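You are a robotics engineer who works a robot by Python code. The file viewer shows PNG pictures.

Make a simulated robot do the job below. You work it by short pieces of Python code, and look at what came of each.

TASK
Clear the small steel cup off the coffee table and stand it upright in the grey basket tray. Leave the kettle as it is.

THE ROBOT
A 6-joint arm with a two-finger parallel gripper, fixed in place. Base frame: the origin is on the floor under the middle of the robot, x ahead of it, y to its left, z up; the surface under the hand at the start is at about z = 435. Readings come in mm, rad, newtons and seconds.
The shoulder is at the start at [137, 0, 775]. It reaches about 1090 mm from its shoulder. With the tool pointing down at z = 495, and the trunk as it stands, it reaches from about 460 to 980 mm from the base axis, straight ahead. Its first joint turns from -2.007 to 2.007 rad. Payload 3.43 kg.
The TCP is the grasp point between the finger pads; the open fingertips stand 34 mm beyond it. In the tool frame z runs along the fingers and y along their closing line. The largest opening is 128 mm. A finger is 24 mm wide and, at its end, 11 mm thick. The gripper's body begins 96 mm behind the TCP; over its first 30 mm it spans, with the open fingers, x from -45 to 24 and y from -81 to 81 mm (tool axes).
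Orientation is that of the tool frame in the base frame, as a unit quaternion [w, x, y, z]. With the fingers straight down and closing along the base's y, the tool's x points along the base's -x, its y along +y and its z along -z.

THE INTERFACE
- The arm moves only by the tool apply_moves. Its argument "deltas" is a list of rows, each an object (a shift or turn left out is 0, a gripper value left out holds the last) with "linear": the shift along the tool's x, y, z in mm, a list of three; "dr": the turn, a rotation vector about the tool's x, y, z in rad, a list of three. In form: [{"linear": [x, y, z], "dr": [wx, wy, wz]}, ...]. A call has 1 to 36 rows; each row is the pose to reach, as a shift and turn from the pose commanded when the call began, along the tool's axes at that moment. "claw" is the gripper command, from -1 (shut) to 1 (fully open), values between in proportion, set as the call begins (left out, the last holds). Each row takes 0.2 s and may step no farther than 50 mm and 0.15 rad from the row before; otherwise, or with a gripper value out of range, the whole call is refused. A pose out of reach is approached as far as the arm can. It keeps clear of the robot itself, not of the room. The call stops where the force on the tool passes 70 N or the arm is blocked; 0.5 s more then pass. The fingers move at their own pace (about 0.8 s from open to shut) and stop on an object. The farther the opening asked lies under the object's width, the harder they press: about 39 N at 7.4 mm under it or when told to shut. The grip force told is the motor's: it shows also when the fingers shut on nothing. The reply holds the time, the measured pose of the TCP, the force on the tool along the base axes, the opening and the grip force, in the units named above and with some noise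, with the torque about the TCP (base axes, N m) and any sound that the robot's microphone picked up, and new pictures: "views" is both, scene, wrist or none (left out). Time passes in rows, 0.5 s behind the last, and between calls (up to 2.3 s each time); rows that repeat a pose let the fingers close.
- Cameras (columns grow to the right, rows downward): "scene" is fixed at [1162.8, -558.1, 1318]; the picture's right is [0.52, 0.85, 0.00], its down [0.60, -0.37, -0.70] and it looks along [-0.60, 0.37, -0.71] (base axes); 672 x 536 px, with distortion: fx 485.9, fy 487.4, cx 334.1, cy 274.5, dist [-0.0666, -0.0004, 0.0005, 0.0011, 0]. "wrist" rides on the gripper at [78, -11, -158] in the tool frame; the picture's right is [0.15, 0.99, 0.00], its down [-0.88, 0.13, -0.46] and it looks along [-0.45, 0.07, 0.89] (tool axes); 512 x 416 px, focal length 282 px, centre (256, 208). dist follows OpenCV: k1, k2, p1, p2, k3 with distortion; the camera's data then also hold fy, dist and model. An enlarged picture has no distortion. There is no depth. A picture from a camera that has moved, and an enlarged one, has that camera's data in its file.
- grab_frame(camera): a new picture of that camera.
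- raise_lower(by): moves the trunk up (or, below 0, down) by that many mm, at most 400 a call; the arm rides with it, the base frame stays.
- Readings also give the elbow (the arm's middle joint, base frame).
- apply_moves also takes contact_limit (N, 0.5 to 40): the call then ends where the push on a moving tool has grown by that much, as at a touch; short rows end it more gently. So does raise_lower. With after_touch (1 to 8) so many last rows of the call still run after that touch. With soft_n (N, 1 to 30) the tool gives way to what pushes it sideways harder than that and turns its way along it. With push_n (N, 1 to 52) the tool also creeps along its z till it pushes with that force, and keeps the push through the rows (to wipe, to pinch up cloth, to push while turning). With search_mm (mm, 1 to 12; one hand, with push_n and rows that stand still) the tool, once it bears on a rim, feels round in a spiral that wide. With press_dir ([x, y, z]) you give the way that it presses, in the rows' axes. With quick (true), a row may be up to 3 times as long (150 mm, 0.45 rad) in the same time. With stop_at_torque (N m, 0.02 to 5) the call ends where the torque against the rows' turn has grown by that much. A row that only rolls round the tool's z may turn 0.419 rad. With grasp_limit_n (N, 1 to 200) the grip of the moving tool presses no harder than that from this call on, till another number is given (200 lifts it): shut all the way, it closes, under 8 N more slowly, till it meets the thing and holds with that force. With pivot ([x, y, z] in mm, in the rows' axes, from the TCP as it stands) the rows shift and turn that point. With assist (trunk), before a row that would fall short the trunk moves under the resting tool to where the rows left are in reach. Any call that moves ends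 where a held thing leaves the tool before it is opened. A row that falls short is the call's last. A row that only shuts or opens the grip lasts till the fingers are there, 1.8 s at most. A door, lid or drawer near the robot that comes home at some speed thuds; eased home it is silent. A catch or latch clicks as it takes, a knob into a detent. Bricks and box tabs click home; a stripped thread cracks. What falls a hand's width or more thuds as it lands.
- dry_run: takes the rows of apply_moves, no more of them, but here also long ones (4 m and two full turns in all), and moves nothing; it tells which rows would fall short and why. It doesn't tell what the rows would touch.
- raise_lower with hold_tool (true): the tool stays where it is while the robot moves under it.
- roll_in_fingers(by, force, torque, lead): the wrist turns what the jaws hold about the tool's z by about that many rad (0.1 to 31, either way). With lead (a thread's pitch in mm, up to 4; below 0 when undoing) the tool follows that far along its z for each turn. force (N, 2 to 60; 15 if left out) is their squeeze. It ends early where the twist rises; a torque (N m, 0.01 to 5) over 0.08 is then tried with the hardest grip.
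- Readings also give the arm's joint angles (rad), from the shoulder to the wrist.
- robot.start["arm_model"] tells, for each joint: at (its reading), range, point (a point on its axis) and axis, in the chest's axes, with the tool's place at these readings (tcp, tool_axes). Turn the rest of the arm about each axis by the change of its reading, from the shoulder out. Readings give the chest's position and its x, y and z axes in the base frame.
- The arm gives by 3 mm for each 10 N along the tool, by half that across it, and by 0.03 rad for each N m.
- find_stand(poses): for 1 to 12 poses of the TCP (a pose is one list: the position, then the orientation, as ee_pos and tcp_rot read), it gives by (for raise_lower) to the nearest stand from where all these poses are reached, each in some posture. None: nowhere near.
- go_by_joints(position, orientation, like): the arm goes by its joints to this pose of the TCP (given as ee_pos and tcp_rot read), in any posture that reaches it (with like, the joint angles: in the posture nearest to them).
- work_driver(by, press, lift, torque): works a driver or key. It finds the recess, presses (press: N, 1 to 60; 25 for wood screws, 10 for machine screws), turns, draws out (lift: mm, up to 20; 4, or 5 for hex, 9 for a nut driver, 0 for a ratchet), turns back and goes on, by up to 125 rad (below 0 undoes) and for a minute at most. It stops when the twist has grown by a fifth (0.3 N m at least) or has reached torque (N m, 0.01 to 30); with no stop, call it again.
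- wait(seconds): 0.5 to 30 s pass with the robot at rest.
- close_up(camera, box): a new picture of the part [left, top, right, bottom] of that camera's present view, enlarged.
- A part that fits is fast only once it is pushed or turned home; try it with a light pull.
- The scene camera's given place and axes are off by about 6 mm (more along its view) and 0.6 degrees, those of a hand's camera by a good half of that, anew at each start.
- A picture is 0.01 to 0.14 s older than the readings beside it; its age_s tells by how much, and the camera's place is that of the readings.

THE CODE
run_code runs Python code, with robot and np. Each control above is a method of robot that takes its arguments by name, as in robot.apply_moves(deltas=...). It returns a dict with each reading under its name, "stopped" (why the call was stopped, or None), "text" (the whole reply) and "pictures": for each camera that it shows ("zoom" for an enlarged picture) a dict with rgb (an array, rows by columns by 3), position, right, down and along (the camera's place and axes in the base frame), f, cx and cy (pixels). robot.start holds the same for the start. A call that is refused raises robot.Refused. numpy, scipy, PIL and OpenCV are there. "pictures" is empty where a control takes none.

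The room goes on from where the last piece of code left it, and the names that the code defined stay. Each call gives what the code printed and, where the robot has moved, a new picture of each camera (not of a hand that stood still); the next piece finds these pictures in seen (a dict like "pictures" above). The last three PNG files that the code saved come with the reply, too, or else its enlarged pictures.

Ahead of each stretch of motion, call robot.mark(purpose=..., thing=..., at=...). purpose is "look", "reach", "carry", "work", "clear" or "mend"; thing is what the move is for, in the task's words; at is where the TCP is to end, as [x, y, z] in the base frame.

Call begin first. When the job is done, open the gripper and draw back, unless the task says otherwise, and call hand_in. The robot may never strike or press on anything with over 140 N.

Request:
begin()

```text
The code runs in /workdir/runs/start0.
t: 0.0
ee_pos: [567.5, -6.4, 694.3]
tcp_rot: [-0.001, 0.0, 1.0, 0.0]
ft_force: [0.2, 0.0, 0.2]
wrist_torque: [0.01, -0.01, -0.03]
width: 127.9
finger_force: 0.0
joint angles: [0.017, 0.105, 0.0, 2.175, 0.0, 0.862, -0.016]
elbow: [223.3, -3.0, 1187.8]
trunk travel left (down, up): [-290.0, 500.0]
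chest position: [137.1, -0.0, 775.3]
chest axes: [[1.0, -0.0002, -0.0001], [0.0002, 1.0, 0.0], [0.0001, 0.0, 1.0]]
at 0 s; pictures: scene, wrist
```

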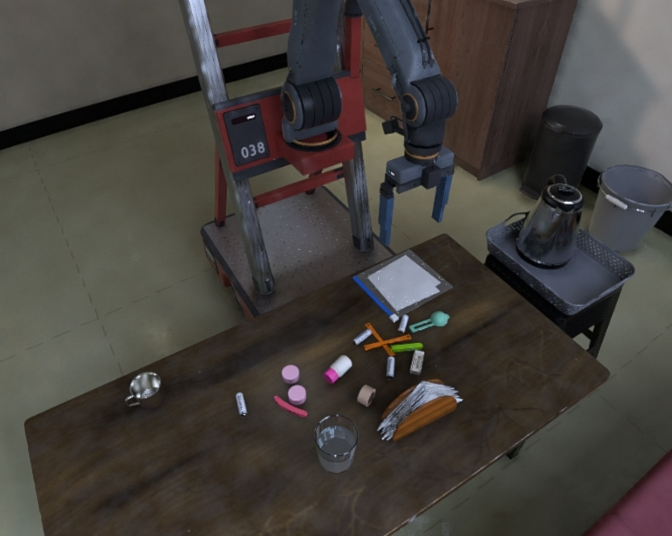

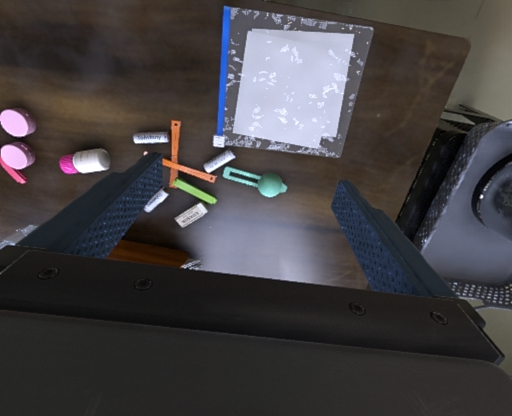

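```python
from PIL import Image
print(robot.start.keys())
print(robot.start["arm_model"])
for k,v in robot.start['pictures'].items():
    print(k,{a:b for a,b in v.items() if a!='rgb'})
z1=robot.close_up(camera="scene",box=[105,355,185,425])
z2=robot.close_up(camera="scene",box=[470,160,650,330])
for z,n in ((z1,'z1'),(z2,'z2')):
    p=z['pictures']['zoom']; print({a:b for a,b in p.items() if a!='rgb'},p['rgb'].shape)
    Image.fromarray(p['rgb']).save(n+'.png')
```

```text
dict_keys(['stopped', 'text', 't', 'ee_pos', 'tcp_rot', 'ft_force', 'wrist_torque', 'width', 'finger_force', 'joint angles', 'elbow', 'trunk travel left (down, up)', 'chest position', 'chest axes', 'pictures', 'arm_model'])
{'at': [0.01658, 0.10472, 0.0, 2.17433, 0.0, 0.86254, -0.01658], 'range': [[-1.95477, 1.95477], [-0.31416, 2.70526], [0.0, 0.0], [0.03491, 2.56563], [-2.86234, 2.86234], [-2.00713, 2.00713], [-3.00197, 3.00197]], 'point': [[0.0, 0.0, -99.9], [0.0, 0.0, 0.1], [13.1, -0.2, 125.4], [84.7, -1.4, 413.5], [213.4, -3.6, 357.3], [430.3, -7.2, 171.5], [430.3, -7.2, 101.5]], 'axis': [[0.0001, 0.0, -1.0], [0.0166, 0.9999, 0.0], [0.0, 0.0, 0.0], [0.0166, 0.9999, 0.0], [0.7594, -0.0126, -0.6505], [0.0166, 0.9999, 0.0], [0.0, 0.0, -1.0]], 'slides': [False, False, False, False, False, False, False], 'tcp': [430.3, -7.2, -79.5], 'tool_axes': [[-1.0, 0.0001, 0.0], [0.0001, 1.0, 0.0], [0.0, 0.0, -1.0]]}
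scene {'position': array([1162.8, -558.1, 1318. ]), 'right': array([0.5247, 0.8513, 0.    ]), 'down': array([ 0.605 , -0.373 , -0.7034]), 'along': array([-0.5988,  0.3691, -0.7108]), 'f': 485.9, 'cx': 334.1, 'cy': 274.5, 'fy': 487.4, 'dist': array([-0.0666, -0.0004,  0.0005,  0.0011,  0.    ]), 'model': 'radial', 'age_s': 0.069}
wrist {'position': array([490.8, -19.6, 853.1]), 'right': array([-0.145 ,  0.9895,  0.0012]), 'down': array([0.881 , 0.1285, 0.4552]), 'along': array([ 0.4503,  0.0671, -0.8904]), 'f': 282.2, 'cx': 256.0, 'cy': 208.0, 'age_s': 0.022}
{'position': array([1162.8, -558.1, 1318. ]), 'right': array([0.5247, 0.8513, 0.    ]), 'down': array([ 0.605 , -0.373 , -0.7034]), 'along': array([-0.5988,  0.3691, -0.7108]), 'f': 3600.1, 'cx': 1762.7, 'cy': -600.0, 'age_s': 0.069} (538, 672, 3)
{'position': array([1162.8, -558.1, 1318. ]), 'right': array([0.5247, 0.8513, 0.    ]), 'down': array([ 0.605 , -0.373 , -0.7034]), 'along': array([-0.5988,  0.3691, -0.7108]), 'f': 1492.7, 'cx': -375.1, 'cy': 362.8, 'age_s': 0.069} (538, 672, 3)
at 0 s; pictures: z1.png, z2.png
```

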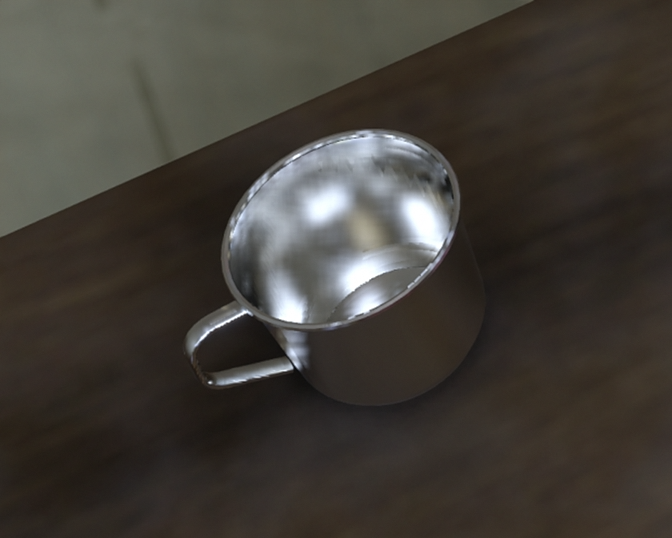

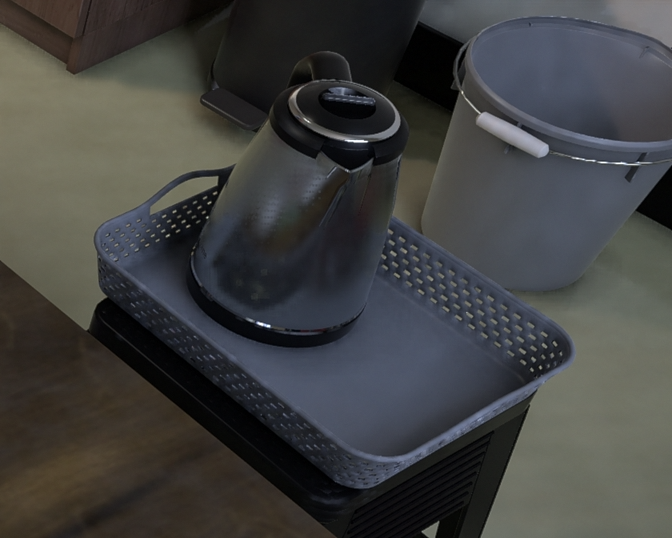

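```python
import cv2
from scipy.spatial.transform import Rotation as Rot
from scipy.optimize import least_squares
def ray(p,u,v):
    if 'dist' in p and p.get('dist') is not None:
        K=np.array([[p['f'],0,p['cx']],[0,p.get('fy',p['f']),p['cy']],[0,0,1]])
        x,y=cv2.undistortPoints(np.array([[[u,v]]],float),K,np.array(p['dist']))[0,0]
    else:
        x=(u-p['cx'])/p['f']; y=(v-p['cy'])/p['f']
    d=np.array(p['along'])+x*np.array(p['right'])+y*np.array(p['down'])
    return np.array(p['position'],float),d/np.linalg.norm(d)
def onz(p,u,v,z):
    o,d=ray(p,u,v); return o+d*(z-o[2])/d[2]
def proj(p,X):
    X=np.atleast_2d(X)-np.array(p['position'])
    c=np.stack([X@p['right'],X@p['down'],X@p['along']],1)
    if 'dist' in p and p.get('dist') is not None:
        K=np.array([[p['f'],0,p['cx']],[0,p.get('fy',p['f']),p['cy']],[0,0,1]])
        return cv2.projectPoints(c,np.zeros(3),np.zeros(3),K,np.array(p['dist']))[0][:,0]
    return np.stack([p['cx']+p['f']*c[:,0]/c[:,2],p['cy']+p['f']*c[:,1]/c[:,2]],1)
def tri(*obs):
    A=np.zeros((3,3));b=np.zeros(3);rs=[]
    for p,u,v in obs:
        o,d=ray(p,u,v);M=np.eye(3)-np.outer(d,d);A+=M;b+=M@o;rs.append((o,M))
    X=np.linalg.solve(A,b)
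    return X,[round(float(np.linalg.norm(M@(X-o))),1) for o,M in rs]
np.set_printoptions(precision=3,suppress=True)
S0=robot.start['pictures']['scene'];W0=robot.start['pictures']['wrist']
Z1=z1['pictures']['zoom'];Z2=z2['pictures']['zoom']
rim=[(222,258),(232,216),(262,177),(305,146),(365,129),(420,138),(452,168),(461,203),(451,242),(418,284),(372,314),(315,331),(265,322),(234,296)]
for h in (480,485,490,495,500):
    P=np.array([onz(Z1,u,v,h) for u,v in rim])
    r=least_squares(lambda q:np.hypot(P[:,0]-q[0],P[:,1]-q[1])-q[2],[P[:,0].mean(),P[:,1].mean(),30]);print(h,r.x,np.abs(r.fun).max())
bot=[(303,376),(330,397),(372,405),(420,393),(460,364),(482,325),(485,295)]
P=np.array([onz(Z1,u,v,437) for u,v in bot])
r=least_squares(lambda q:np.hypot(P[:,0]-q[0],P[:,1]-q[1])-q[2],[P[:,0].mean()-20,P[:,1].mean(),30]);print(r.x,np.abs(r.fun).max())
print('table corner',tri((S0,445,234),(W0,470,40)))
print('green',tri((S0,440,318),(W0,270,185)))
print('bag',tri((S0,452,286),(W0,340,157)),tri((S0,410,250),(W0,373,26)),tri((S0,353,278),(W0,224,6)))
z3=robot.close_up(camera="wrist",box=[362,90,512,330])
z4=robot.close_up(camera="scene",box=[450,200,672,420])
z5=robot.close_up(camera="scene",box=[220,290,480,490])
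for z,n in ((z3,'z3'),(z4,'z4'),(z5,'z5')):
    p=z['pictures']['zoom']; print({a:b for a,b in p.items() if a!='rgb'},p['rgb'].shape)
    Image.fromarray(p['rgb']).save(n+'.png')
```

```text
480 [ 522.229 -608.567   30.618] 0.49607475103160326
485 [ 526.051 -608.266   30.435] 0.49311487764848394
490 [ 529.873 -607.965   30.252] 0.49015500429893777
495 [ 533.695 -607.664   30.07 ] 0.48719513087358024
500 [ 537.517 -607.362   29.887] 0.4842352574982627
[ 526.386 -608.298   25.213] 0.2862816719008947
table corner (array([420.409, 272.233, 402.857]), [3.9, 3.9])
green (array([665.561,  35.124, 427.39 ]), [7.2, 7.2])
bag (array([601.882, 133.182, 425.786]), [4.2, 4.2]) (array([428.269, 132.428, 414.593]), [6.7, 6.7]) (array([438.227, -62.741, 422.34 ]), [7.6, 7.6])
{'position': array([490.8, -19.6, 853.1]), 'right': array([-0.145,  0.99 ,  0.001]), 'down': array([0.881, 0.129, 0.455]), 'along': array([ 0.45 ,  0.067, -0.89 ]), 'f': 489.1, 'cx': 68.3, 'cy': 204.5, 'age_s': 0.022} (416, 512, 3)
{'position': array([1162.8, -558.1, 1318. ]), 'right': array([0.525, 0.851, 0.   ]), 'down': array([ 0.605, -0.373, -0.703]), 'along': array([-0.599,  0.369, -0.711]), 'f': 1145.6, 'cx': -195.9, 'cy': 181.7, 'age_s': 0.069} (538, 672, 3)
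{'position': array([1162.8, -558.1, 1318. ]), 'right': array([0.525, 0.851, 0.   ]), 'down': array([ 0.605, -0.373, -0.703]), 'along': array([-0.599,  0.369, -0.711]), 'f': 1233.0, 'cx': 295.0, 'cy': -28.5, 'age_s': 0.069} (538, 672, 3)
at 0 s; pictures: z3.png, z4.png, z5.png
```

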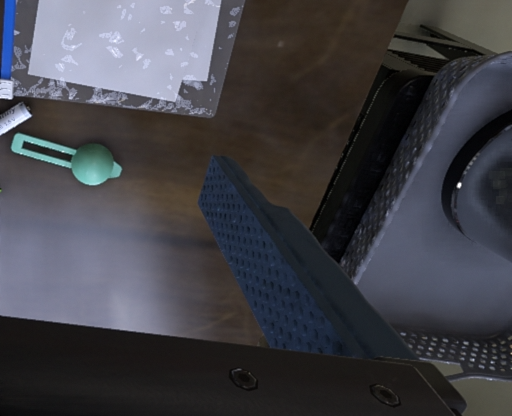

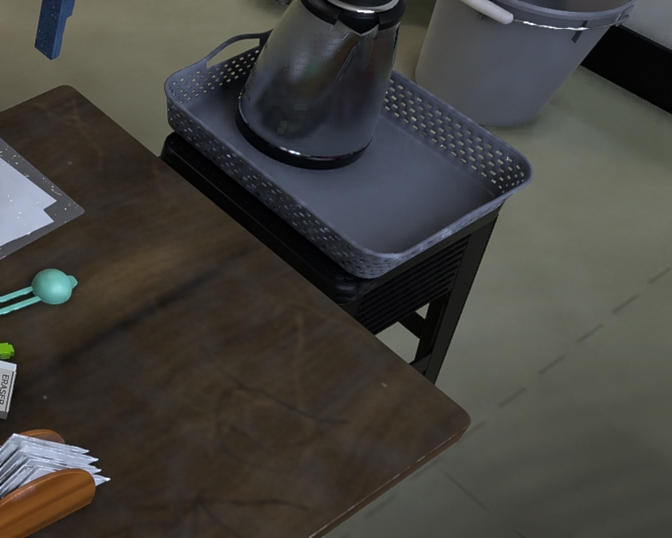

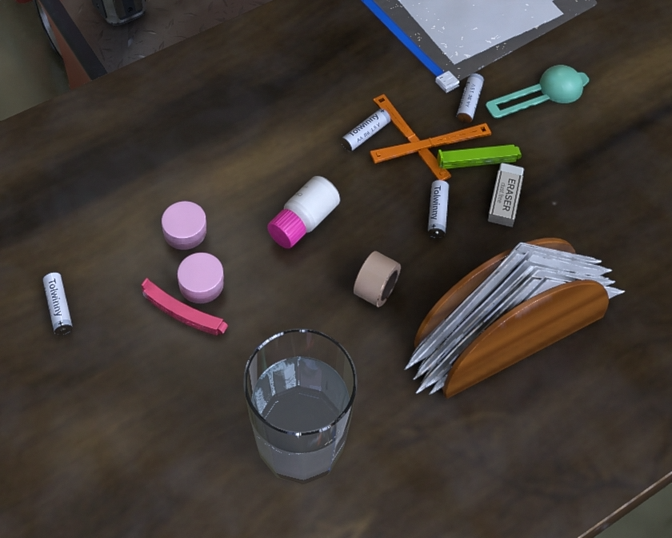

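```python
Z3=z3['pictures']['zoom'];Z4=z4['pictures']['zoom'];Z5=z5['pictures']['zoom']
def zoom(cam,box,name,up=1):
    p=robot.close_up(camera=cam,box=box)['pictures']['zoom']
    im=Image.fromarray(p['rgb'])
    if up!=1: im=im.resize((im.width*up,im.height*up),Image.LANCZOS)
    im.save(name+'.png');return p
Z6=zoom('wrist',[120,100,300,246],'z6',2)
Z7=zoom('scene',[340,295,460,391],'z7')
Z8=zoom('scene',[355,150,480,250],'z8')
```

```text
at 0 s; pictures: z6.png, z7.png, z8.png
```

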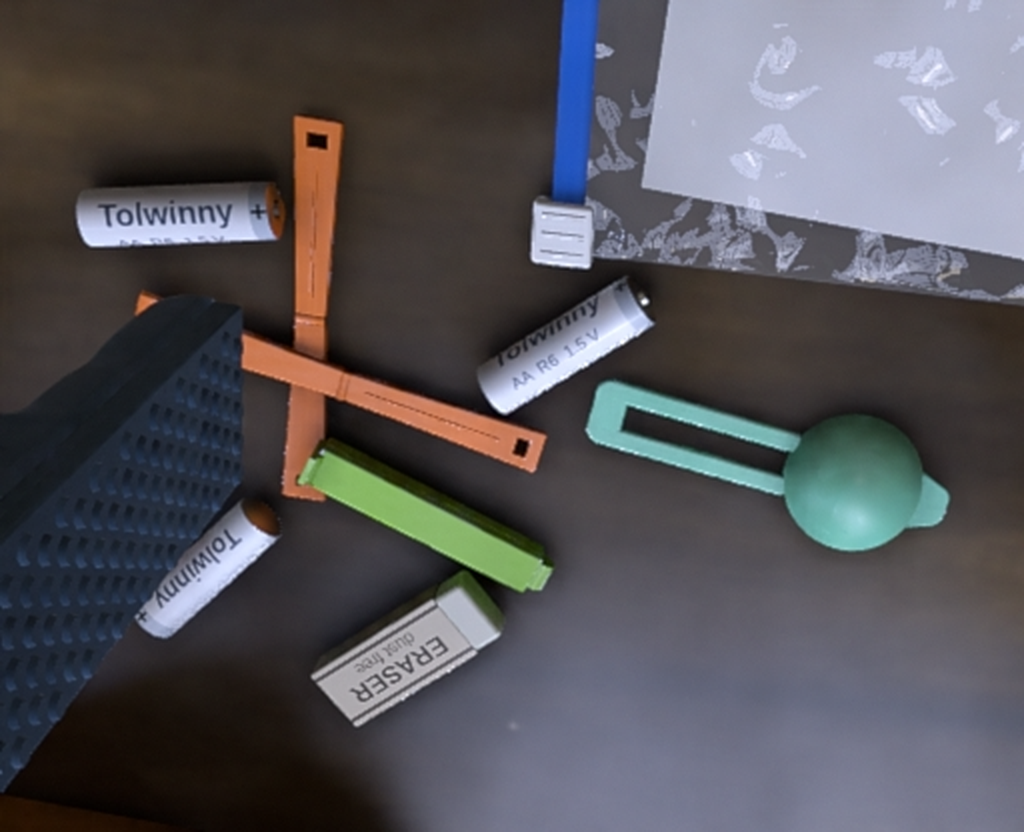

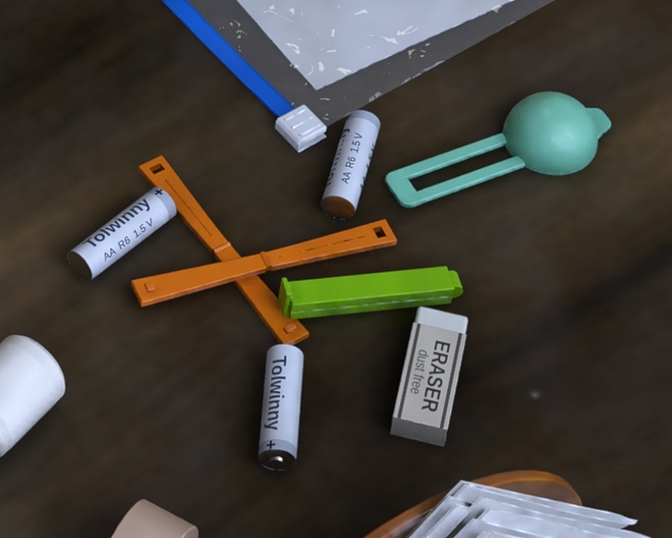

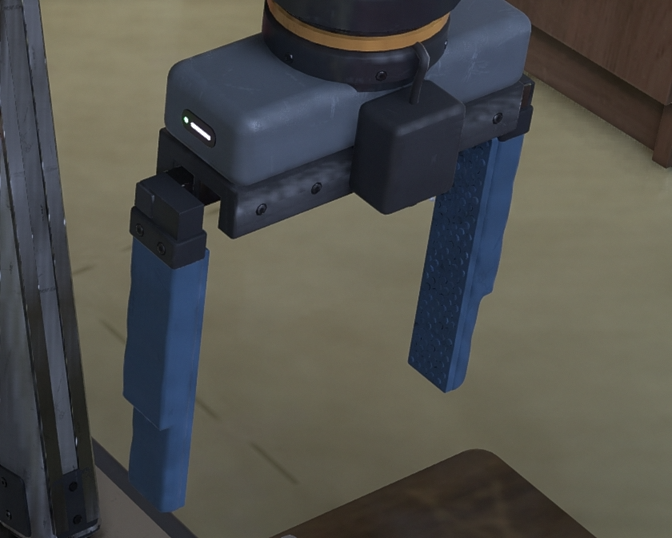

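```python
def q2R(q): return Rot.from_quat([q[1],q[2],q[3],q[0]]).as_matrix()
T0=(np.array(robot.start['ee_pos']),q2R(robot.start['tcp_rot']))
tipsS=[([555.5,57.6,660.3],(408,365)),([579.5,57.6,660.3],(446,392)),([555.5,-81.4,660.3],(129,483)),([579.5,-81.4,660.3],(165,513)),([579.5,-70.4,660.3],(185,505))]
for X,uv in tipsS: print(proj(Z8,X),uv)
tipsW=[(Z6,[555.5,-70.4,660.3],(121.5,153.5)),(Z6,[579.5,-70.4,660.3],(121.5,241.5)),(Z3,[555.5,57.6,660.3],(213,156)),(Z3,[579.5,57.6,660.3],(198,203))]
for p,X,uv in tipsW: print(proj(p,X),uv)
pairs=[((Z7,157,168),(Z6,317/2,141/2)),((Z7,379,232),(Z6,521/2,447/2)),((Z7,316,90),(Z6,642/2,187/2)),((Z7,535,394),(Z6,513/2,725/2)),((Z7,301,124),(Z6,562/2,235/2)),((Z7,446,430),(Z6,358/2,726/2)),
((Z4,84,211),(Z3,213,116)),((S0,410,250),(W0,373,26)),((S0,353,278),(W0,224,6)),((Z5,184,219),(W0,13,122)),((Z5,201,272),(W0,13,156))]
for a,b in pairs: print(tri(a,b))
```

```text
[[390.2   338.959]] (408, 365)
[[428.274 370.379]] (446, 392)
[[112.146 455.267]] (129, 483)
[[148.162 489.993]] (165, 513)
[[171.38  480.079]] (185, 505)
[[143.302 155.963]] (121.5, 153.5)
[[142.525 245.352]] (121.5, 241.5)
[[226.858 155.012]] (213, 156)
[[211.103 205.182]] (198, 203)
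(array([ 591.2  , -119.505,  426.771]), [6.5, 6.5])
(array([668.005, -61.07 , 426.144]), [6.3, 6.3])
(array([590.976, -35.227, 423.683]), [6.1, 6.1])
(array([762.228, -56.82 , 423.198]), [6.5, 6.5])
(array([605.606, -54.672, 428.138]), [6.1, 6.1])
(array([ 761.924, -102.54 ,  434.82 ]), [6.1, 6.1])
(array([602.923, 133.863, 422.695]), [4.7, 4.7])
(array([428.269, 132.428, 414.593]), [6.7, 6.7])
(array([438.227, -62.741, 422.34 ]), [7.6, 7.6])
(array([ 617.639, -339.521,  444.495]), [8.1, 8.1])
(array([ 669.023, -351.725,  444.01 ]), [8.2, 8.2])
at 0 s; pictures: none, as the robot has not moved
```

```python
def corrS(p,x):
    q=dict(p);R=Rot.from_rotvec(x[3:6]).as_matrix()
    q['position']=np.array(p['position'])+x[:3]
    for k in('right','down','along'): q[k]=R@np.array(p[k])
    return q
def corrW(p,x,Rt):
    q=dict(p);R=Rot.from_rotvec(Rt@x[9:12]).as_matrix()
    q['position']=np.array(p['position'])+Rt@x[6:9]
    for k in('right','down','along'): q[k]=R@np.array(p[k])
    return q
pairs2=pairs[:9]
hts=[3,7,1.5,0,None,None,1,1,None]
wt=[1,1,1,1,1,1,.7,.3,.3]
def res(x,extra=None):
    r=list(x[:3]/5)+list(x[3:6]/0.008)+list(x[6:9]/3)+list(x[9:12]/0.005)+[(x[12]-435)/4]
    for X,uv in tipsS: r+=list((proj(corrS(Z8,x),X)[0]-uv)/3.5)
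    for p,X,uv in tipsW: r+=list((proj(corrW(p,x,T0[1]),X)[0]-uv)/p['f']*200/1.0)
    for (a,b),h,w in zip(pairs2,hts,wt):
        a=(corrS(a[0],x),)+a[1:];b=(corrW(b[0],x,T0[1]),)+b[1:]
        o1,d1=ray(*a);o2,d2=ray(*b);n=np.cross(d1,d2);n/=np.linalg.norm(n)
        r.append(w*(o1-o2)@n/0.8)
        if h is not None: r.append(w*(tri(a,b)[0][2]-h-x[12])/1.5)
    return np.array(r)
x0=np.zeros(13);x0[12]=435
f=least_squares(res,x0,x_scale=[1,1,1,.001,.001,.001]*2+[1]);XC=f.x
print(XC,XC[3:6]*57.3,XC[9:12]*57.3);print(f.fun)
z1c=corrS(Z1,XC)
for h in (475,480,485,490):
    P=np.array([onz(z1c,u,v,h) for u,v in rim])
    r=least_squares(lambda q:np.hypot(P[:,0]-q[0],P[:,1]-q[1])-q[2],[P[:,0].mean(),P[:,1].mean(),30]);print(h,r.x,np.abs(r.fun).max())
P=np.array([onz(z1c,u,v,XC[12]+2) for u,v in bot])
r=least_squares(lambda q:np.hypot(P[:,0]-q[0],P[:,1]-q[1])-q[2],[P[:,0].mean()-20,P[:,1].mean(),30]);print(r.x,np.abs(r.fun).max())
print('handle',onz(z1c,243,307,477),onz(z1c,195,333,477),onz(z1c,210,381,455))
z2c=corrS(Z2,XC);z3c=corrW(Z3,XC,T0[1])
print('tray corner',tri((z2c,96,240),(z3c,470,57)))
for z in (420,450,480,510):
    print(z,[onz(z2c,u,v,z)[:2].round() for u,v in((96,240),(375,461),(573,350),(395,220),(230,352))],[onz(z3c,u,v,z)[:2].round() for u,v in((460,60),(400,160),(341,262))])
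```

```text
[ -5.365   2.014   0.482  -0.002   0.008   0.001   1.162   4.754  -1.492
  -0.002  -0.002  -0.004 431.7  ] [-0.127  0.484  0.048] [-0.091 -0.1   -0.233]
[-1.073  0.403  0.096 -0.277  1.056  0.105  0.387  1.585 -0.497 -0.318
 -0.349 -0.813 -0.825 -0.376 -0.865 -0.239  0.415 -0.239 -0.759 -0.131
  0.624  0.8    0.027  0.419 -0.006  0.403  0.21  -0.095 -0.712 -0.165
  0.413  0.46   0.437 -0.155 -2.283  0.235  0.48  -1.018 -0.076  0.376
  0.306  0.181  1.684 -0.948 -0.153 -0.491]
475 [ 501.259 -609.646   31.125] 0.5134564763943956
480 [ 505.148 -609.328   30.941] 0.5104128036320539
485 [ 509.038 -609.011   30.756] 0.5073691309388266
490 [ 512.928 -608.693   30.572] 0.5043254581709888
[ 506.972 -609.308   25.454] 0.3140953695728044
handle [ 513.296 -638.839  477.   ] [ 514.425 -651.704  477.   ] [ 514.375 -654.554  455.   ]
tray corner (array([515.247, 314.063, 462.549]), [5.2, 5.2])
420 [array([482., 365.]), array([798., 359.]), array([804., 606.]), array([609., 622.]), array([651., 356.])] [array([520., 335.]), array([616., 326.]), array([735., 317.])]
450 [array([504., 334.]), array([810., 329.]), array([815., 567.]), array([627., 583.]), array([668., 326.])] [array([518., 311.]), array([607., 303.]), array([718., 294.])]
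480 [array([527., 303.]), array([822., 298.]), array([827., 528.]), array([645., 544.]), array([685., 296.])] [array([516., 287.]), array([599., 279.]), array([702., 271.])]
510 [array([549., 273.]), array([834., 268.]), array([839., 490.]), array([664., 504.]), array([701., 265.])] [array([514., 263.]), array([590., 255.]), array([685., 248.])]
at 0 s; pictures: none, as the robot has not moved
```

```python
Z9=zoom('scene',[490,168,615,273],'z9',2)
Z10=zoom('scene',[515,225,640,325],'z10',2)
Z11=zoom('wrist',[392,110,512,315],'z11',2)
```

```text
at 0 s; pictures: z9.png, z10.png, z11.png
```

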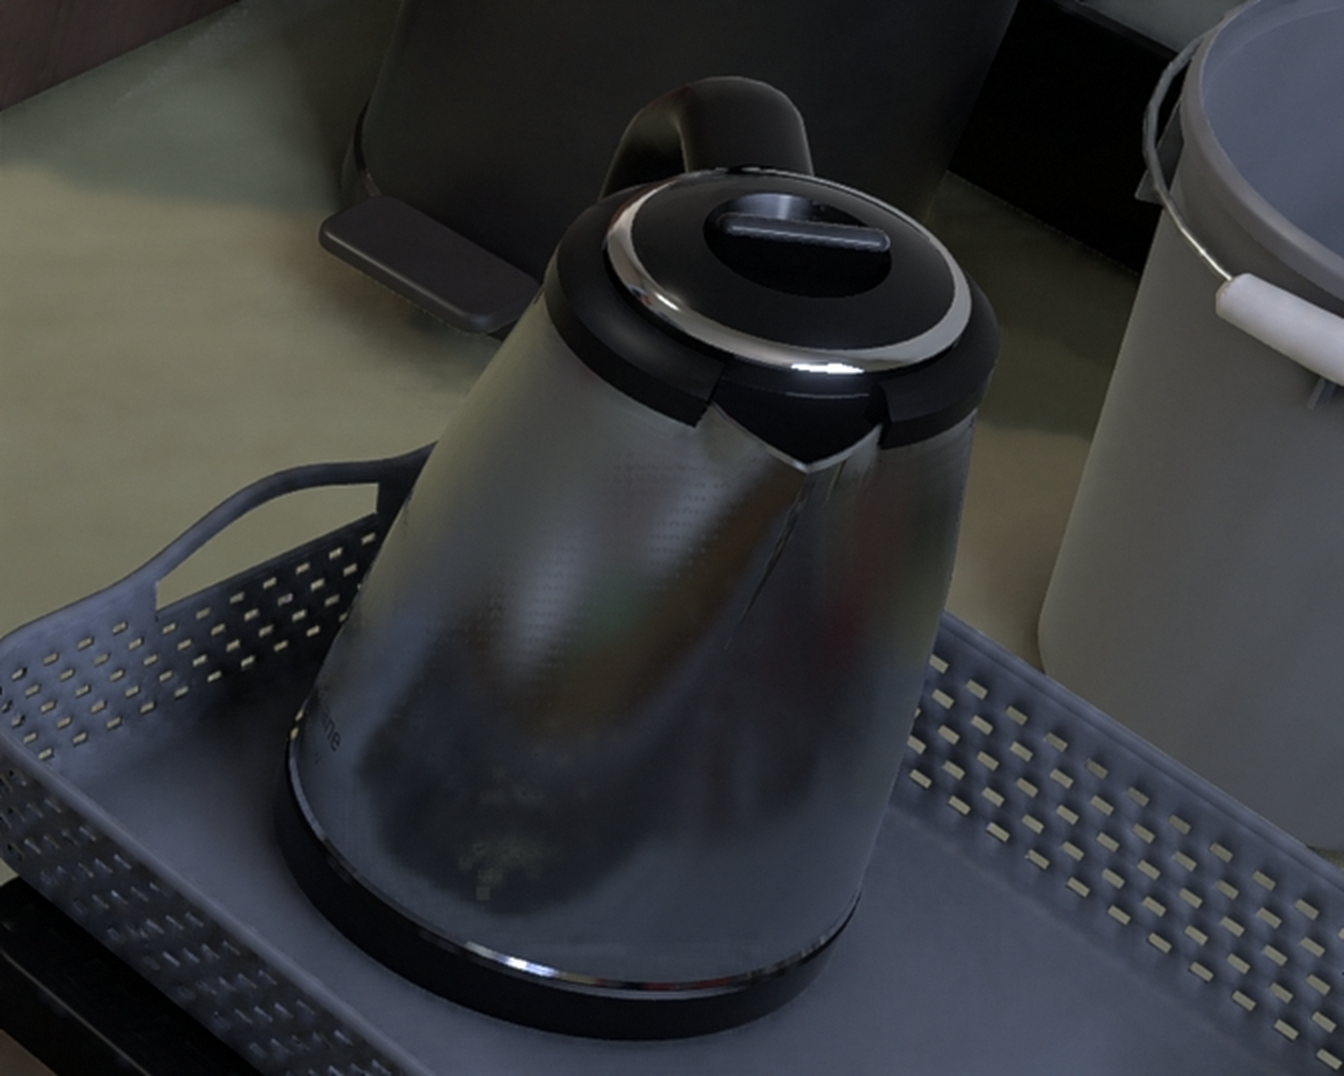

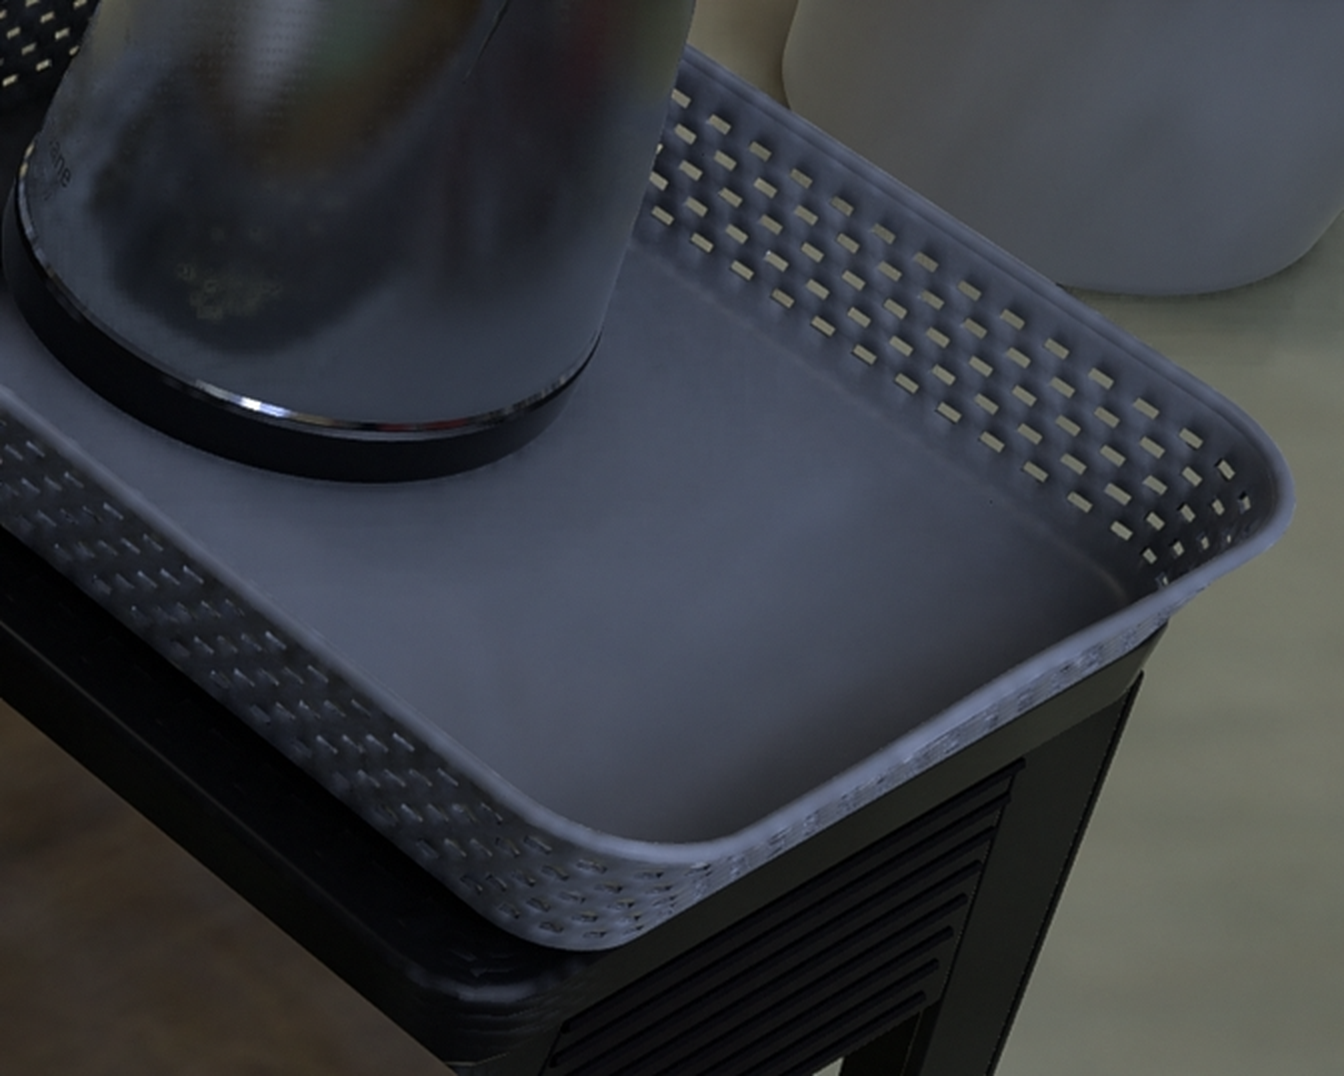

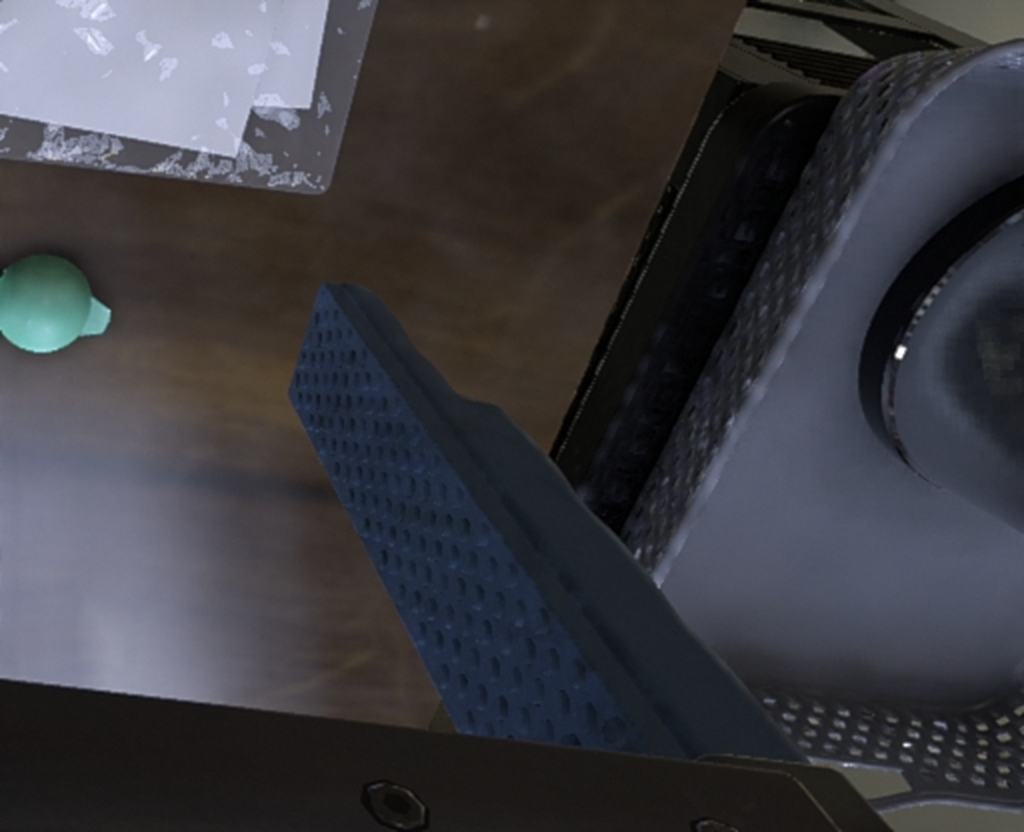

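```python
z9c=corrS(Z9,XC);z10c=corrS(Z10,XC);z11c=corrW(Z11,XC,T0[1])
def fitcirc(obs,x0):
    def r(q):
        out=[]
        for p,pts,s in obs:
            P=np.array([onz(p,u/s,v/s,q[2]) for u,v in pts]);out+=list(np.hypot(P[:,0]-q[0],P[:,1]-q[1])-q[3])
        return out
    f=least_squares(r,x0);return f.x,np.abs(f.fun).max()
ringS=[(291,760),(305,815),(350,875),(430,932),(520,966),(640,993),(740,988),(820,950),(856,905)]
ringW=[(1020,215),(975,245),(930,300),(900,352),(888,400),(898,445)]
print('ring',fitcirc([(z9c,ringS,2),(z11c,ringW,2)],[600,440,420,80]))
baseS=[(277,830),(305,895),(380,962),(480,1012),(620,1040),(730,1028),(800,992)]
baseW=[(1020,177),(970,207),(915,260),(872,325),(859,375),(868,420)]
print('base',fitcirc([(z9c,baseS,2),(z11c,baseW,2)],[600,440,420,80]))
lid=[(606,245),(630,295),(700,345),(800,372),(900,367),(960,335),(971,295),(930,235),(850,185),(760,168),(680,177),(630,205)]
for h in (580,600,620,640):
    P=np.array([onz(z9c,u/2,v/2,h) for u,v in lid])
    r=least_squares(lambda q:np.hypot(P[:,0]-q[0],P[:,1]-q[1])-q[2],[P[:,0].mean(),P[:,1].mean(),30]);print(h,r.x,'spout',onz(z9c,807/2,470/2,h-15),'handle',onz(z9c,740/2,85/2,h+10))
for z in (440,450,460,470):
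    print(z,[onz(z10c,u/2,v/2,z)[:2].round() for u,v in((0,395),(250,600),(500,795),(670,853),(1230,565),(1285,500),(1200,385),(700,60))],[onz(z11c,u/2,v/2,z)[:2].round() for u,v in((900,130),(790,330),(660,580))])
for z in (395,405,415):
    print('floor',z,[onz(z10c,u/2,v/2,z)[:2].round() for u,v in((650,275),(1070,545),(1120,595),(570,948),(450,895),(0,530))],[onz(z11c,u/2,v/2,z)[:2].round() for u,v in((800,670),(960,680))])
```

```text
ring (array([613.807, 453.281, 435.347,  74.62 ]), np.float64(1.854422603172992))
base (array([613.3  , 452.945, 416.845,  73.957]), np.float64(1.8354885196418138))
580 [589.235 496.263  44.993] spout [637.756 452.006 565.   ] handle [533.991 539.025 590.   ]
600 [604.624 467.763  43.775] spout [651.55  425.248 585.   ] handle [551.107 508.959 610.   ]
620 [620.012 439.263  42.556] spout [665.344 398.49  605.   ] handle [568.224 478.893 630.   ]
640 [635.4   410.762  41.338] spout [679.138 371.732 625.   ] handle [585.34  448.828 650.   ]
440 [array([615., 333.]), array([700., 330.]), array([777., 330.]), array([810., 348.]), array([820., 545.]), array([813., 577.]), array([776., 597.]), array([622., 597.])] [array([543., 331.]), array([623., 329.]), array([746., 328.])]
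450 [array([622., 323.]), array([706., 320.]), array([781., 319.]), array([814., 338.]), array([824., 532.]), array([817., 564.]), array([780., 583.]), array([628., 584.])] [array([541., 323.]), array([620., 320.]), array([740., 320.])]
460 [array([628., 312.]), array([711., 310.]), array([785., 309.]), array([818., 328.]), array([828., 520.]), array([821., 551.]), array([784., 570.]), array([634., 571.])] [array([540., 314.]), array([617., 312.]), array([733., 311.])]
470 [array([634., 302.]), array([716., 299.]), array([790., 299.]), array([822., 318.]), array([832., 507.]), array([825., 538.]), array([789., 557.]), array([640., 558.])] [array([539., 306.]), array([614., 304.]), array([727., 303.])]
floor 395 [array([648., 567.]), array([776., 572.]), array([795., 567.]), array([800., 349.]), array([773., 338.]), array([624., 339.])] [array([817., 460.]), array([811., 545.])]
floor 405 [array([654., 555.]), array([780., 560.]), array([799., 555.]), array([803., 339.]), array([777., 328.]), array([630., 330.])] [array([810., 450.]), array([804., 533.])]
floor 415 [array([659., 542.]), array([785., 548.]), array([803., 543.]), array([807., 329.]), array([781., 319.]), array([636., 320.])] [array([803., 439.]), array([797., 521.])]
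at 0 s; pictures: none, as the robot has not moved
```

```python
RD=np.diag([-1.,1,-1])
def Ryaw(d): return Rot.from_euler('z',d,degrees=True).as_matrix()@RD
cmd={'p':T0[0].copy(),'R':RD.copy(),'yaw':0.}
def rows_of(poses):
    return [{'linear':(cmd['R'].T@(np.array(p)-cmd['p'])).tolist(),'dr':Rot.from_matrix(cmd['R'].T@Ryaw(y)).as_rotvec().tolist()} for p,y in poses]
def ease(n,a=0.25):
    t=np.linspace(0,1,2001);v=np.minimum(1,np.minimum(t,1-t)/a);v=np.sin(v*np.pi/2)
    s=np.cumsum(v);s=(s-s[0])/(s[-1]-s[0]);return np.interp(np.arange(1,n+1)/n,t,s)
def bez(ctrl,yaw1,n,a=0.25):
    from math import comb
    C=np.array([cmd['p']]+[np.array(c,float) for c in ctrl]);k=len(C)-1;t=np.linspace(0,1,1001)
    P=sum(comb(k,i)*((1-t)**(k-i)*t**i)[:,None]*C[i] for i in range(k+1))
    L=np.r_[0,np.cumsum(np.linalg.norm(np.diff(P,axis=0),axis=1))];s=ease(n,a)
    return [(np.array([np.interp(x*L[-1],L,P[:,j]) for j in range(3)]),cmd['yaw']+x*(yaw1-cmd['yaw'])) for x in s]
def steps(poses):
    P=np.array([cmd['p']]+[p for p,y in poses]);Y=np.radians([cmd['yaw']]+[y for p,y in poses])
    return np.linalg.norm(np.diff(P,axis=0),axis=1).max(),np.abs(np.diff(Y)).max()
def go(poses,**kw):
    r=robot.apply_moves(deltas=rows_of(poses),**kw)
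    if r['stopped'] is None:
        cmd['p']=np.array(poses[-1][0],float);cmd['yaw']=poses[-1][1];cmd['R']=Ryaw(cmd['yaw'])
    else:
        cmd['p']=np.array(r['ee_pos']);cmd['R']=q2R(r['tcp_rot'])
    print(r['text']);return r
path=bez([[545,-300,694],[507,-609,680],[507,-609,565]],99,21)
print(steps(path))
print(robot.dry_run(deltas=rows_of(path))['text'])
print(robot.dry_run(deltas=rows_of([([507,-609,565],99),([507,-609,477],99),([507,-609,620],99),([620,-100,650],125),([760,300,690],150),([752,408,690],150),([752,408,450],150)]))['text'])
Z12=zoom('scene',[360,70,485,200],'z12')
s0c=corrS(S0,XC);z5c=corrS(Z5,XC)
print('glass base',onz(z5c,300,443,432),[onz(z5c,300,381,z) for z in (520,540,560)],'napkins',onz(z5c,520,245,520),onz(z5c,447,395,432))
```

```text
(np.float64(37.88219237833715), np.float64(0.10054850284318761))
every row is in reach
every row is in reach
glass base [ 818.348 -349.753  432.   ] [array([ 814.908, -347.261,  520.   ]), array([ 823.488, -352.492,  540.   ]), array([ 832.067, -357.723,  560.   ])] napkins [ 809.718 -150.24   520.   ] [ 845.291 -235.634  432.   ]
at 0 s; pictures: scene, wrist, z12.png
```

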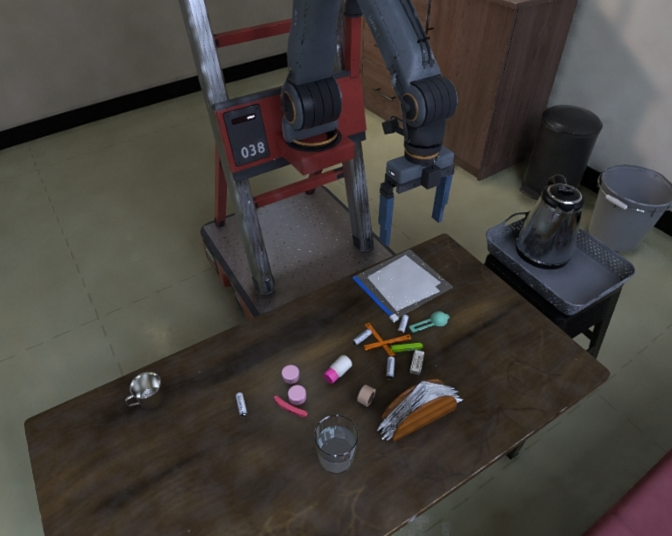

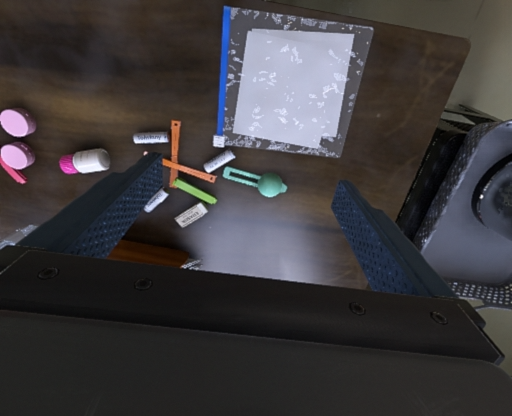

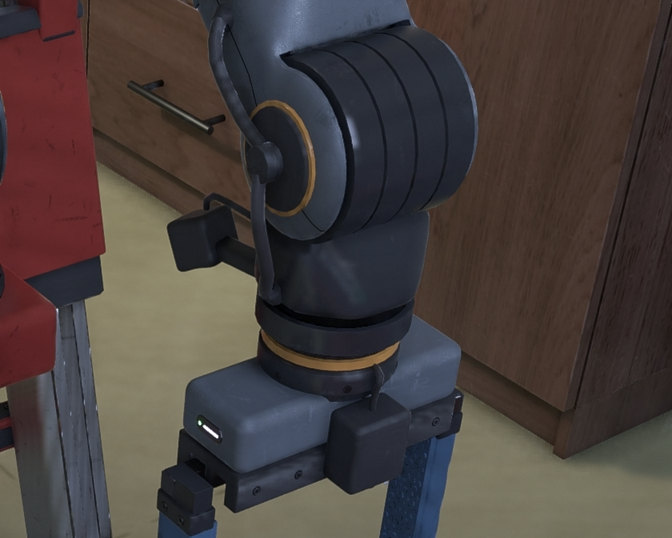

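```python
robot.mark(purpose="reach",thing="small steel cup",at=[507,-609,477])
path=bez([[545,-300,694],[507,-609,680],[507,-609,560]],99,20)
print(steps(path))
r1=go(path,claw=0.6,views="both")
```

```text
(np.float64(39.94879848916499), np.float64(0.10557592798534687))
t: 4.4
ee_pos: [506.5, -611.8, 561.6]
tcp_rot: [-0.001, 0.761, -0.649, -0.001]
ft_force: [1.1, -0.5, 1.4]
wrist_torque: [0.01, -0.02, 0.01]
width: 102.0
finger_force: 0.0
joint angles: [1.028, 0.864, 0.0, 1.309, 0.002, 0.972, -2.758]
elbow: [317.1, -299.0, 1016.2]
joints allow a turn about the tool's z of: [5.76, -0.175]
trunk travel left (down, up): [-290.0, 500.0]
chest position: [137.1, -0.1, 775.4]
chest axes: [[1.0, 0.0, 0.0], [0.0, 1.0, 0.0001], [0.0, -0.0001, 1.0]]
at 4 s; pictures: scene, wrist
```

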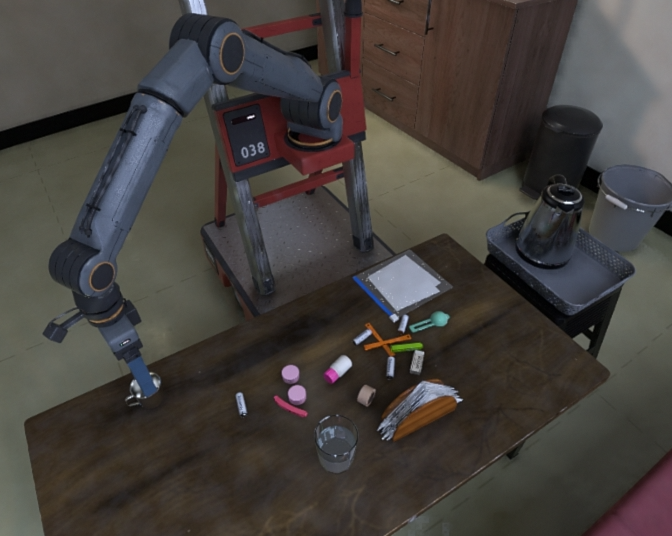

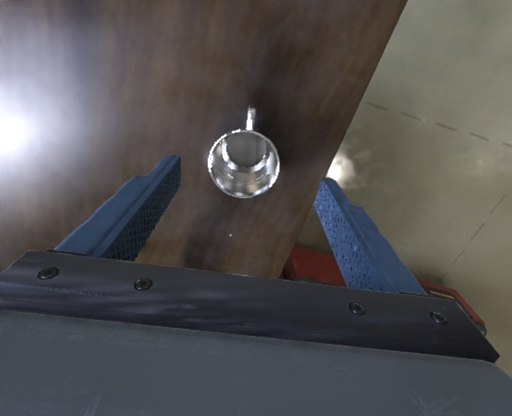

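```python
rr=robot.close_up(camera='wrist',box=[180,98,310,204]);print(rr['text'])
Z13=rr['pictures']['zoom'];Image.fromarray(Z13['rgb']).resize((1024,832),Image.LANCZOS).save('z13.png')
print({a:b for a,b in Z13.items() if a!='rgb'})
print({a:b for a,b in r1['pictures']['wrist'].items() if a!='rgb'})
Z14=zoom('scene',[85,325,205,421],'z14')
```

```text
3.92 times; it has an f, cx and cy of its own
{'position': array([ 529. , -686.6,  719.7]), 'right': array([-0.954, -0.301,  0.   ]), 'down': array([-0.268,  0.848,  0.457]), 'along': array([-0.138,  0.436, -0.889]), 'f': 1107.5, 'cx': 299.2, 'cy': 431.7, 'age_s': 0.04}
{'position': array([ 529. , -686.6,  719.7]), 'right': array([-0.954, -0.301,  0.   ]), 'down': array([-0.268,  0.848,  0.457]), 'along': array([-0.138,  0.436, -0.889]), 'f': 282.2, 'cx': 256.0, 'cy': 208.0, 'age_s': 0.04}
at 4 s; pictures: z13.png, z14.png
```

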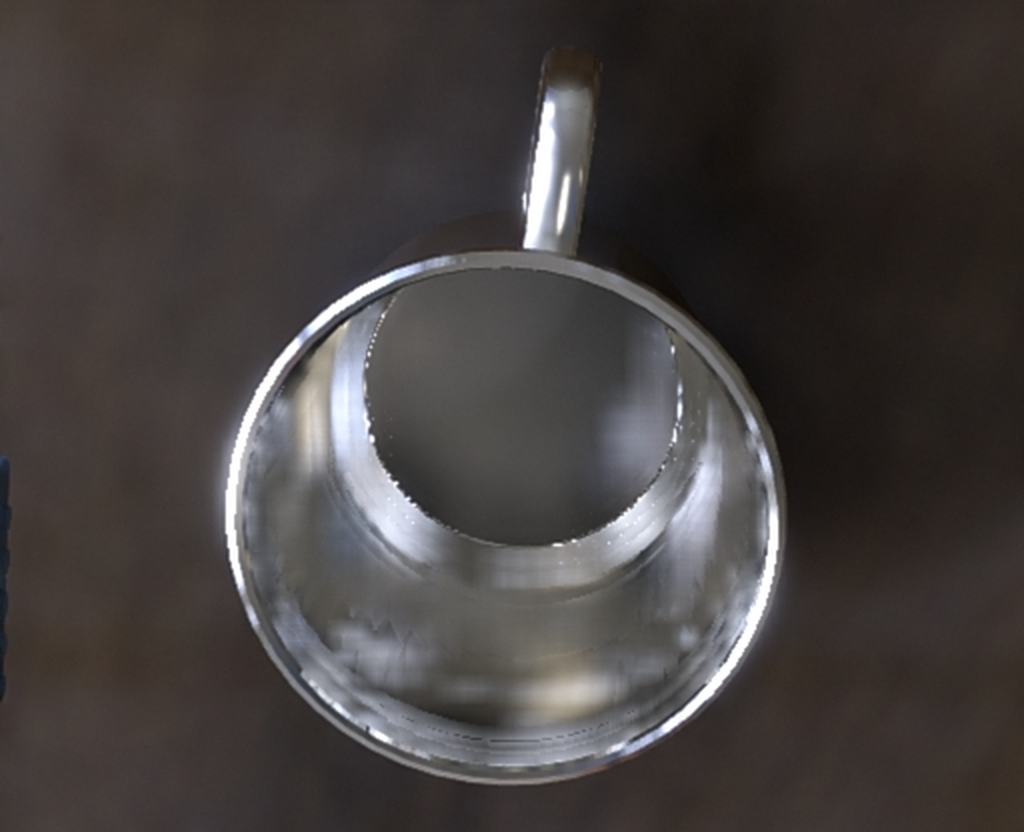

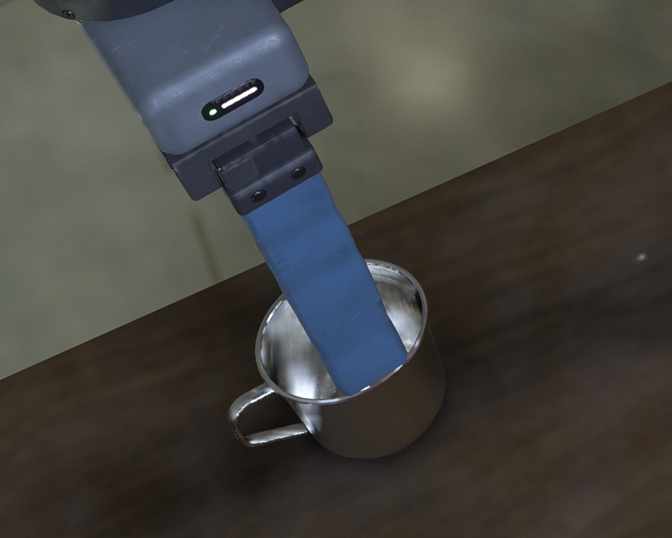

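```python
R1=q2R(r1['tcp_rot']);z13c=corrW(Z13,XC,R1)
rimW=[(510,250),(400,265),(305,326),(245,410),(225,510),(250,627),(325,718),(420,770),(520,785),(630,762),(720,692),(772,595),(786,510),(762,410),(700,325),(610,268)]
print(fitcirc([(z1c,rim,1),(z13c,rimW,2)],[507,-609,482,30]))
for h in (478,482,486,490):
    P=np.array([onz(z13c,u/2,v/2,h) for u,v in rimW])
    r=least_squares(lambda q:np.hypot(P[:,0]-q[0],P[:,1]-q[1])-q[2],[P[:,0].mean(),P[:,1].mean(),30]);print(h,r.x,np.abs(r.fun).max())
fl=[(395,292),(366,380),(380,460),(440,522),(530,546),(610,524),(665,465),(681,390),(668,330)]
for h in (430,434,438):
    P=np.array([onz(z13c,u/2,v/2,h) for u,v in fl])
    r=least_squares(lambda q:np.hypot(P[:,0]-q[0],P[:,1]-q[1])-q[2],[P[:,0].mean(),P[:,1].mean(),30]);print(h,r.x,np.abs(r.fun).max())
print('handle',onz(z13c,550/2,248/2,478),onz(z13c,570/2,90/2,476))
z14c=corrS(Z14,XC);w1c=corrW(r1['pictures']['wrist'],XC,R1)
print('speck',tri((z14c,641,257),(w1c,230.5,235)))
p1=np.array(r1['ee_pos'])
print(proj(z14c,[p1+R1@np.array([s*12,-62,34]) for s in(1,-1)]))
```

```text
(array([ 509.449, -608.993,  485.589,   30.936]), np.float64(0.61566157233597))
478 [ 508.933 -606.44    32.113] 0.33069918045342916
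482 [ 509.189 -607.79    31.584] 0.32525976748862107
486 [ 509.445 -609.14    31.056] 0.31982035456033486
490 [ 509.701 -610.49    30.528] 0.31438094160715124
430 [ 509.133 -609.209   21.211] 0.27452603345675186
434 [ 509.344 -610.298   20.919] 0.2707549083910088
438 [ 509.555 -611.387   20.628] 0.26698378330423367
handle [ 513.571 -638.632  478.   ] [ 516.328 -654.548  476.   ]
speck (array([ 496.253, -499.988,  429.465]), [0.2, 0.2])
[[343.281 398.258]
 [407.839 358.146]]
at 4 s; pictures: none, as the robot has not moved
```

```python
robot.mark(purpose="reach",thing="small steel cup",at=[509.4,-609,478])
r2=go(bez([[509.4,-609,520],[509.4,-609,478]],99,7,0.4))
r3=go([(cmd['p'].copy(),99)],claw=-1,grasp_limit_n=22)
```

```text
t: 6.3
ee_pos: [509.3, -609.8, 479.6]
tcp_rot: [-0.001, 0.761, -0.649, -0.001]
ft_force: [0.4, -0.3, 0.1]
wrist_torque: [0.01, -0.04, -0.02]
width: 102.0
finger_force: 0.1
joint angles: [1.025, 0.977, 0.0, 1.311, 0.002, 0.855, -2.754]
elbow: [329.9, -319.6, 977.1]
joints allow a turn about the tool's z of: [5.76, -0.175]
trunk travel left (down, up): [-290.0, 500.0]
chest position: [137.1, -0.1, 775.4]
chest axes: [[1.0, 0.0, -0.0001], [0.0, 1.0, 0.0001], [0.0001, -0.0001, 1.0]]
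t: 10.8
ee_pos: [509.1, -610.8, 479.1]
tcp_rot: [-0.002, 0.761, -0.649, -0.002]
ft_force: [-0.2, -0.1, -0.9]
mean force: [0.04, 0.02, 0.07]
wrist_torque: [-0.03, -0.01, -0.01]
width: 0.1
finger_force: 7.8
joint angles: [1.025, 0.981, 0.0, 1.304, 0.002, 0.862, -2.756]
elbow: [329.0, -318.1, 971.0]
joints allow a turn about the tool's z of: [5.76, -0.175]
trunk travel left (down, up): [-290.0, 500.0]
chest position: [137.1, -0.1, 775.3]
chest axes: [[1.0, 0.0, -0.0001], [0.0, 1.0, 0.0001], [0.0001, -0.0001, 1.0]]
at 11 s; pictures: scene, wrist
```

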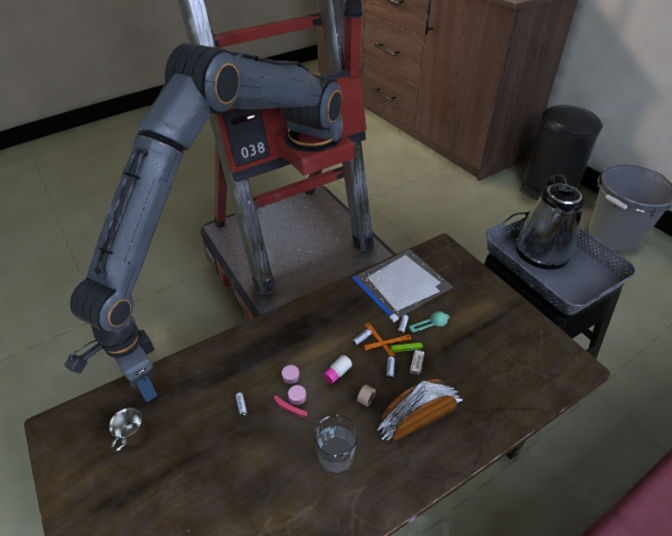

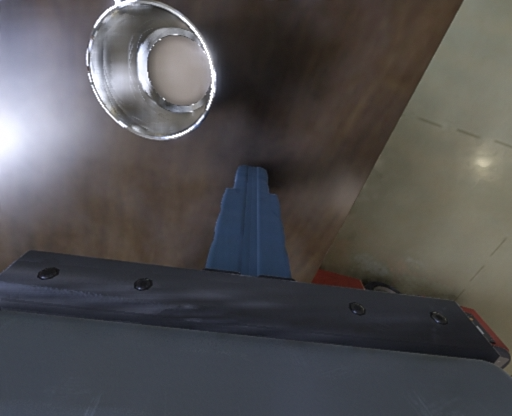

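```python
print(r3['stopped'],r2['stopped'],[k for k in r3])
W3=seen['wrist'];S3=seen['scene']
Z15=zoom('wrist',[65,0,245,146],'z15',2)
Z16=zoom('scene',[70,365,190,461],'z16',2)
Z17=zoom('wrist',[170,150,330,280],'z17',2)
```

```text
None None ['stopped', 'text', 't', 'ee_pos', 'tcp_rot', 'ft_force', 'mean force', 'wrist_torque', 'width', 'finger_force', 'joint angles', 'elbow', "joints allow a turn about the tool's z of", 'trunk travel left (down, up)', 'chest position', 'chest axes', 'pictures']
at 11 s; pictures: z15.png, z16.png, z17.png
```

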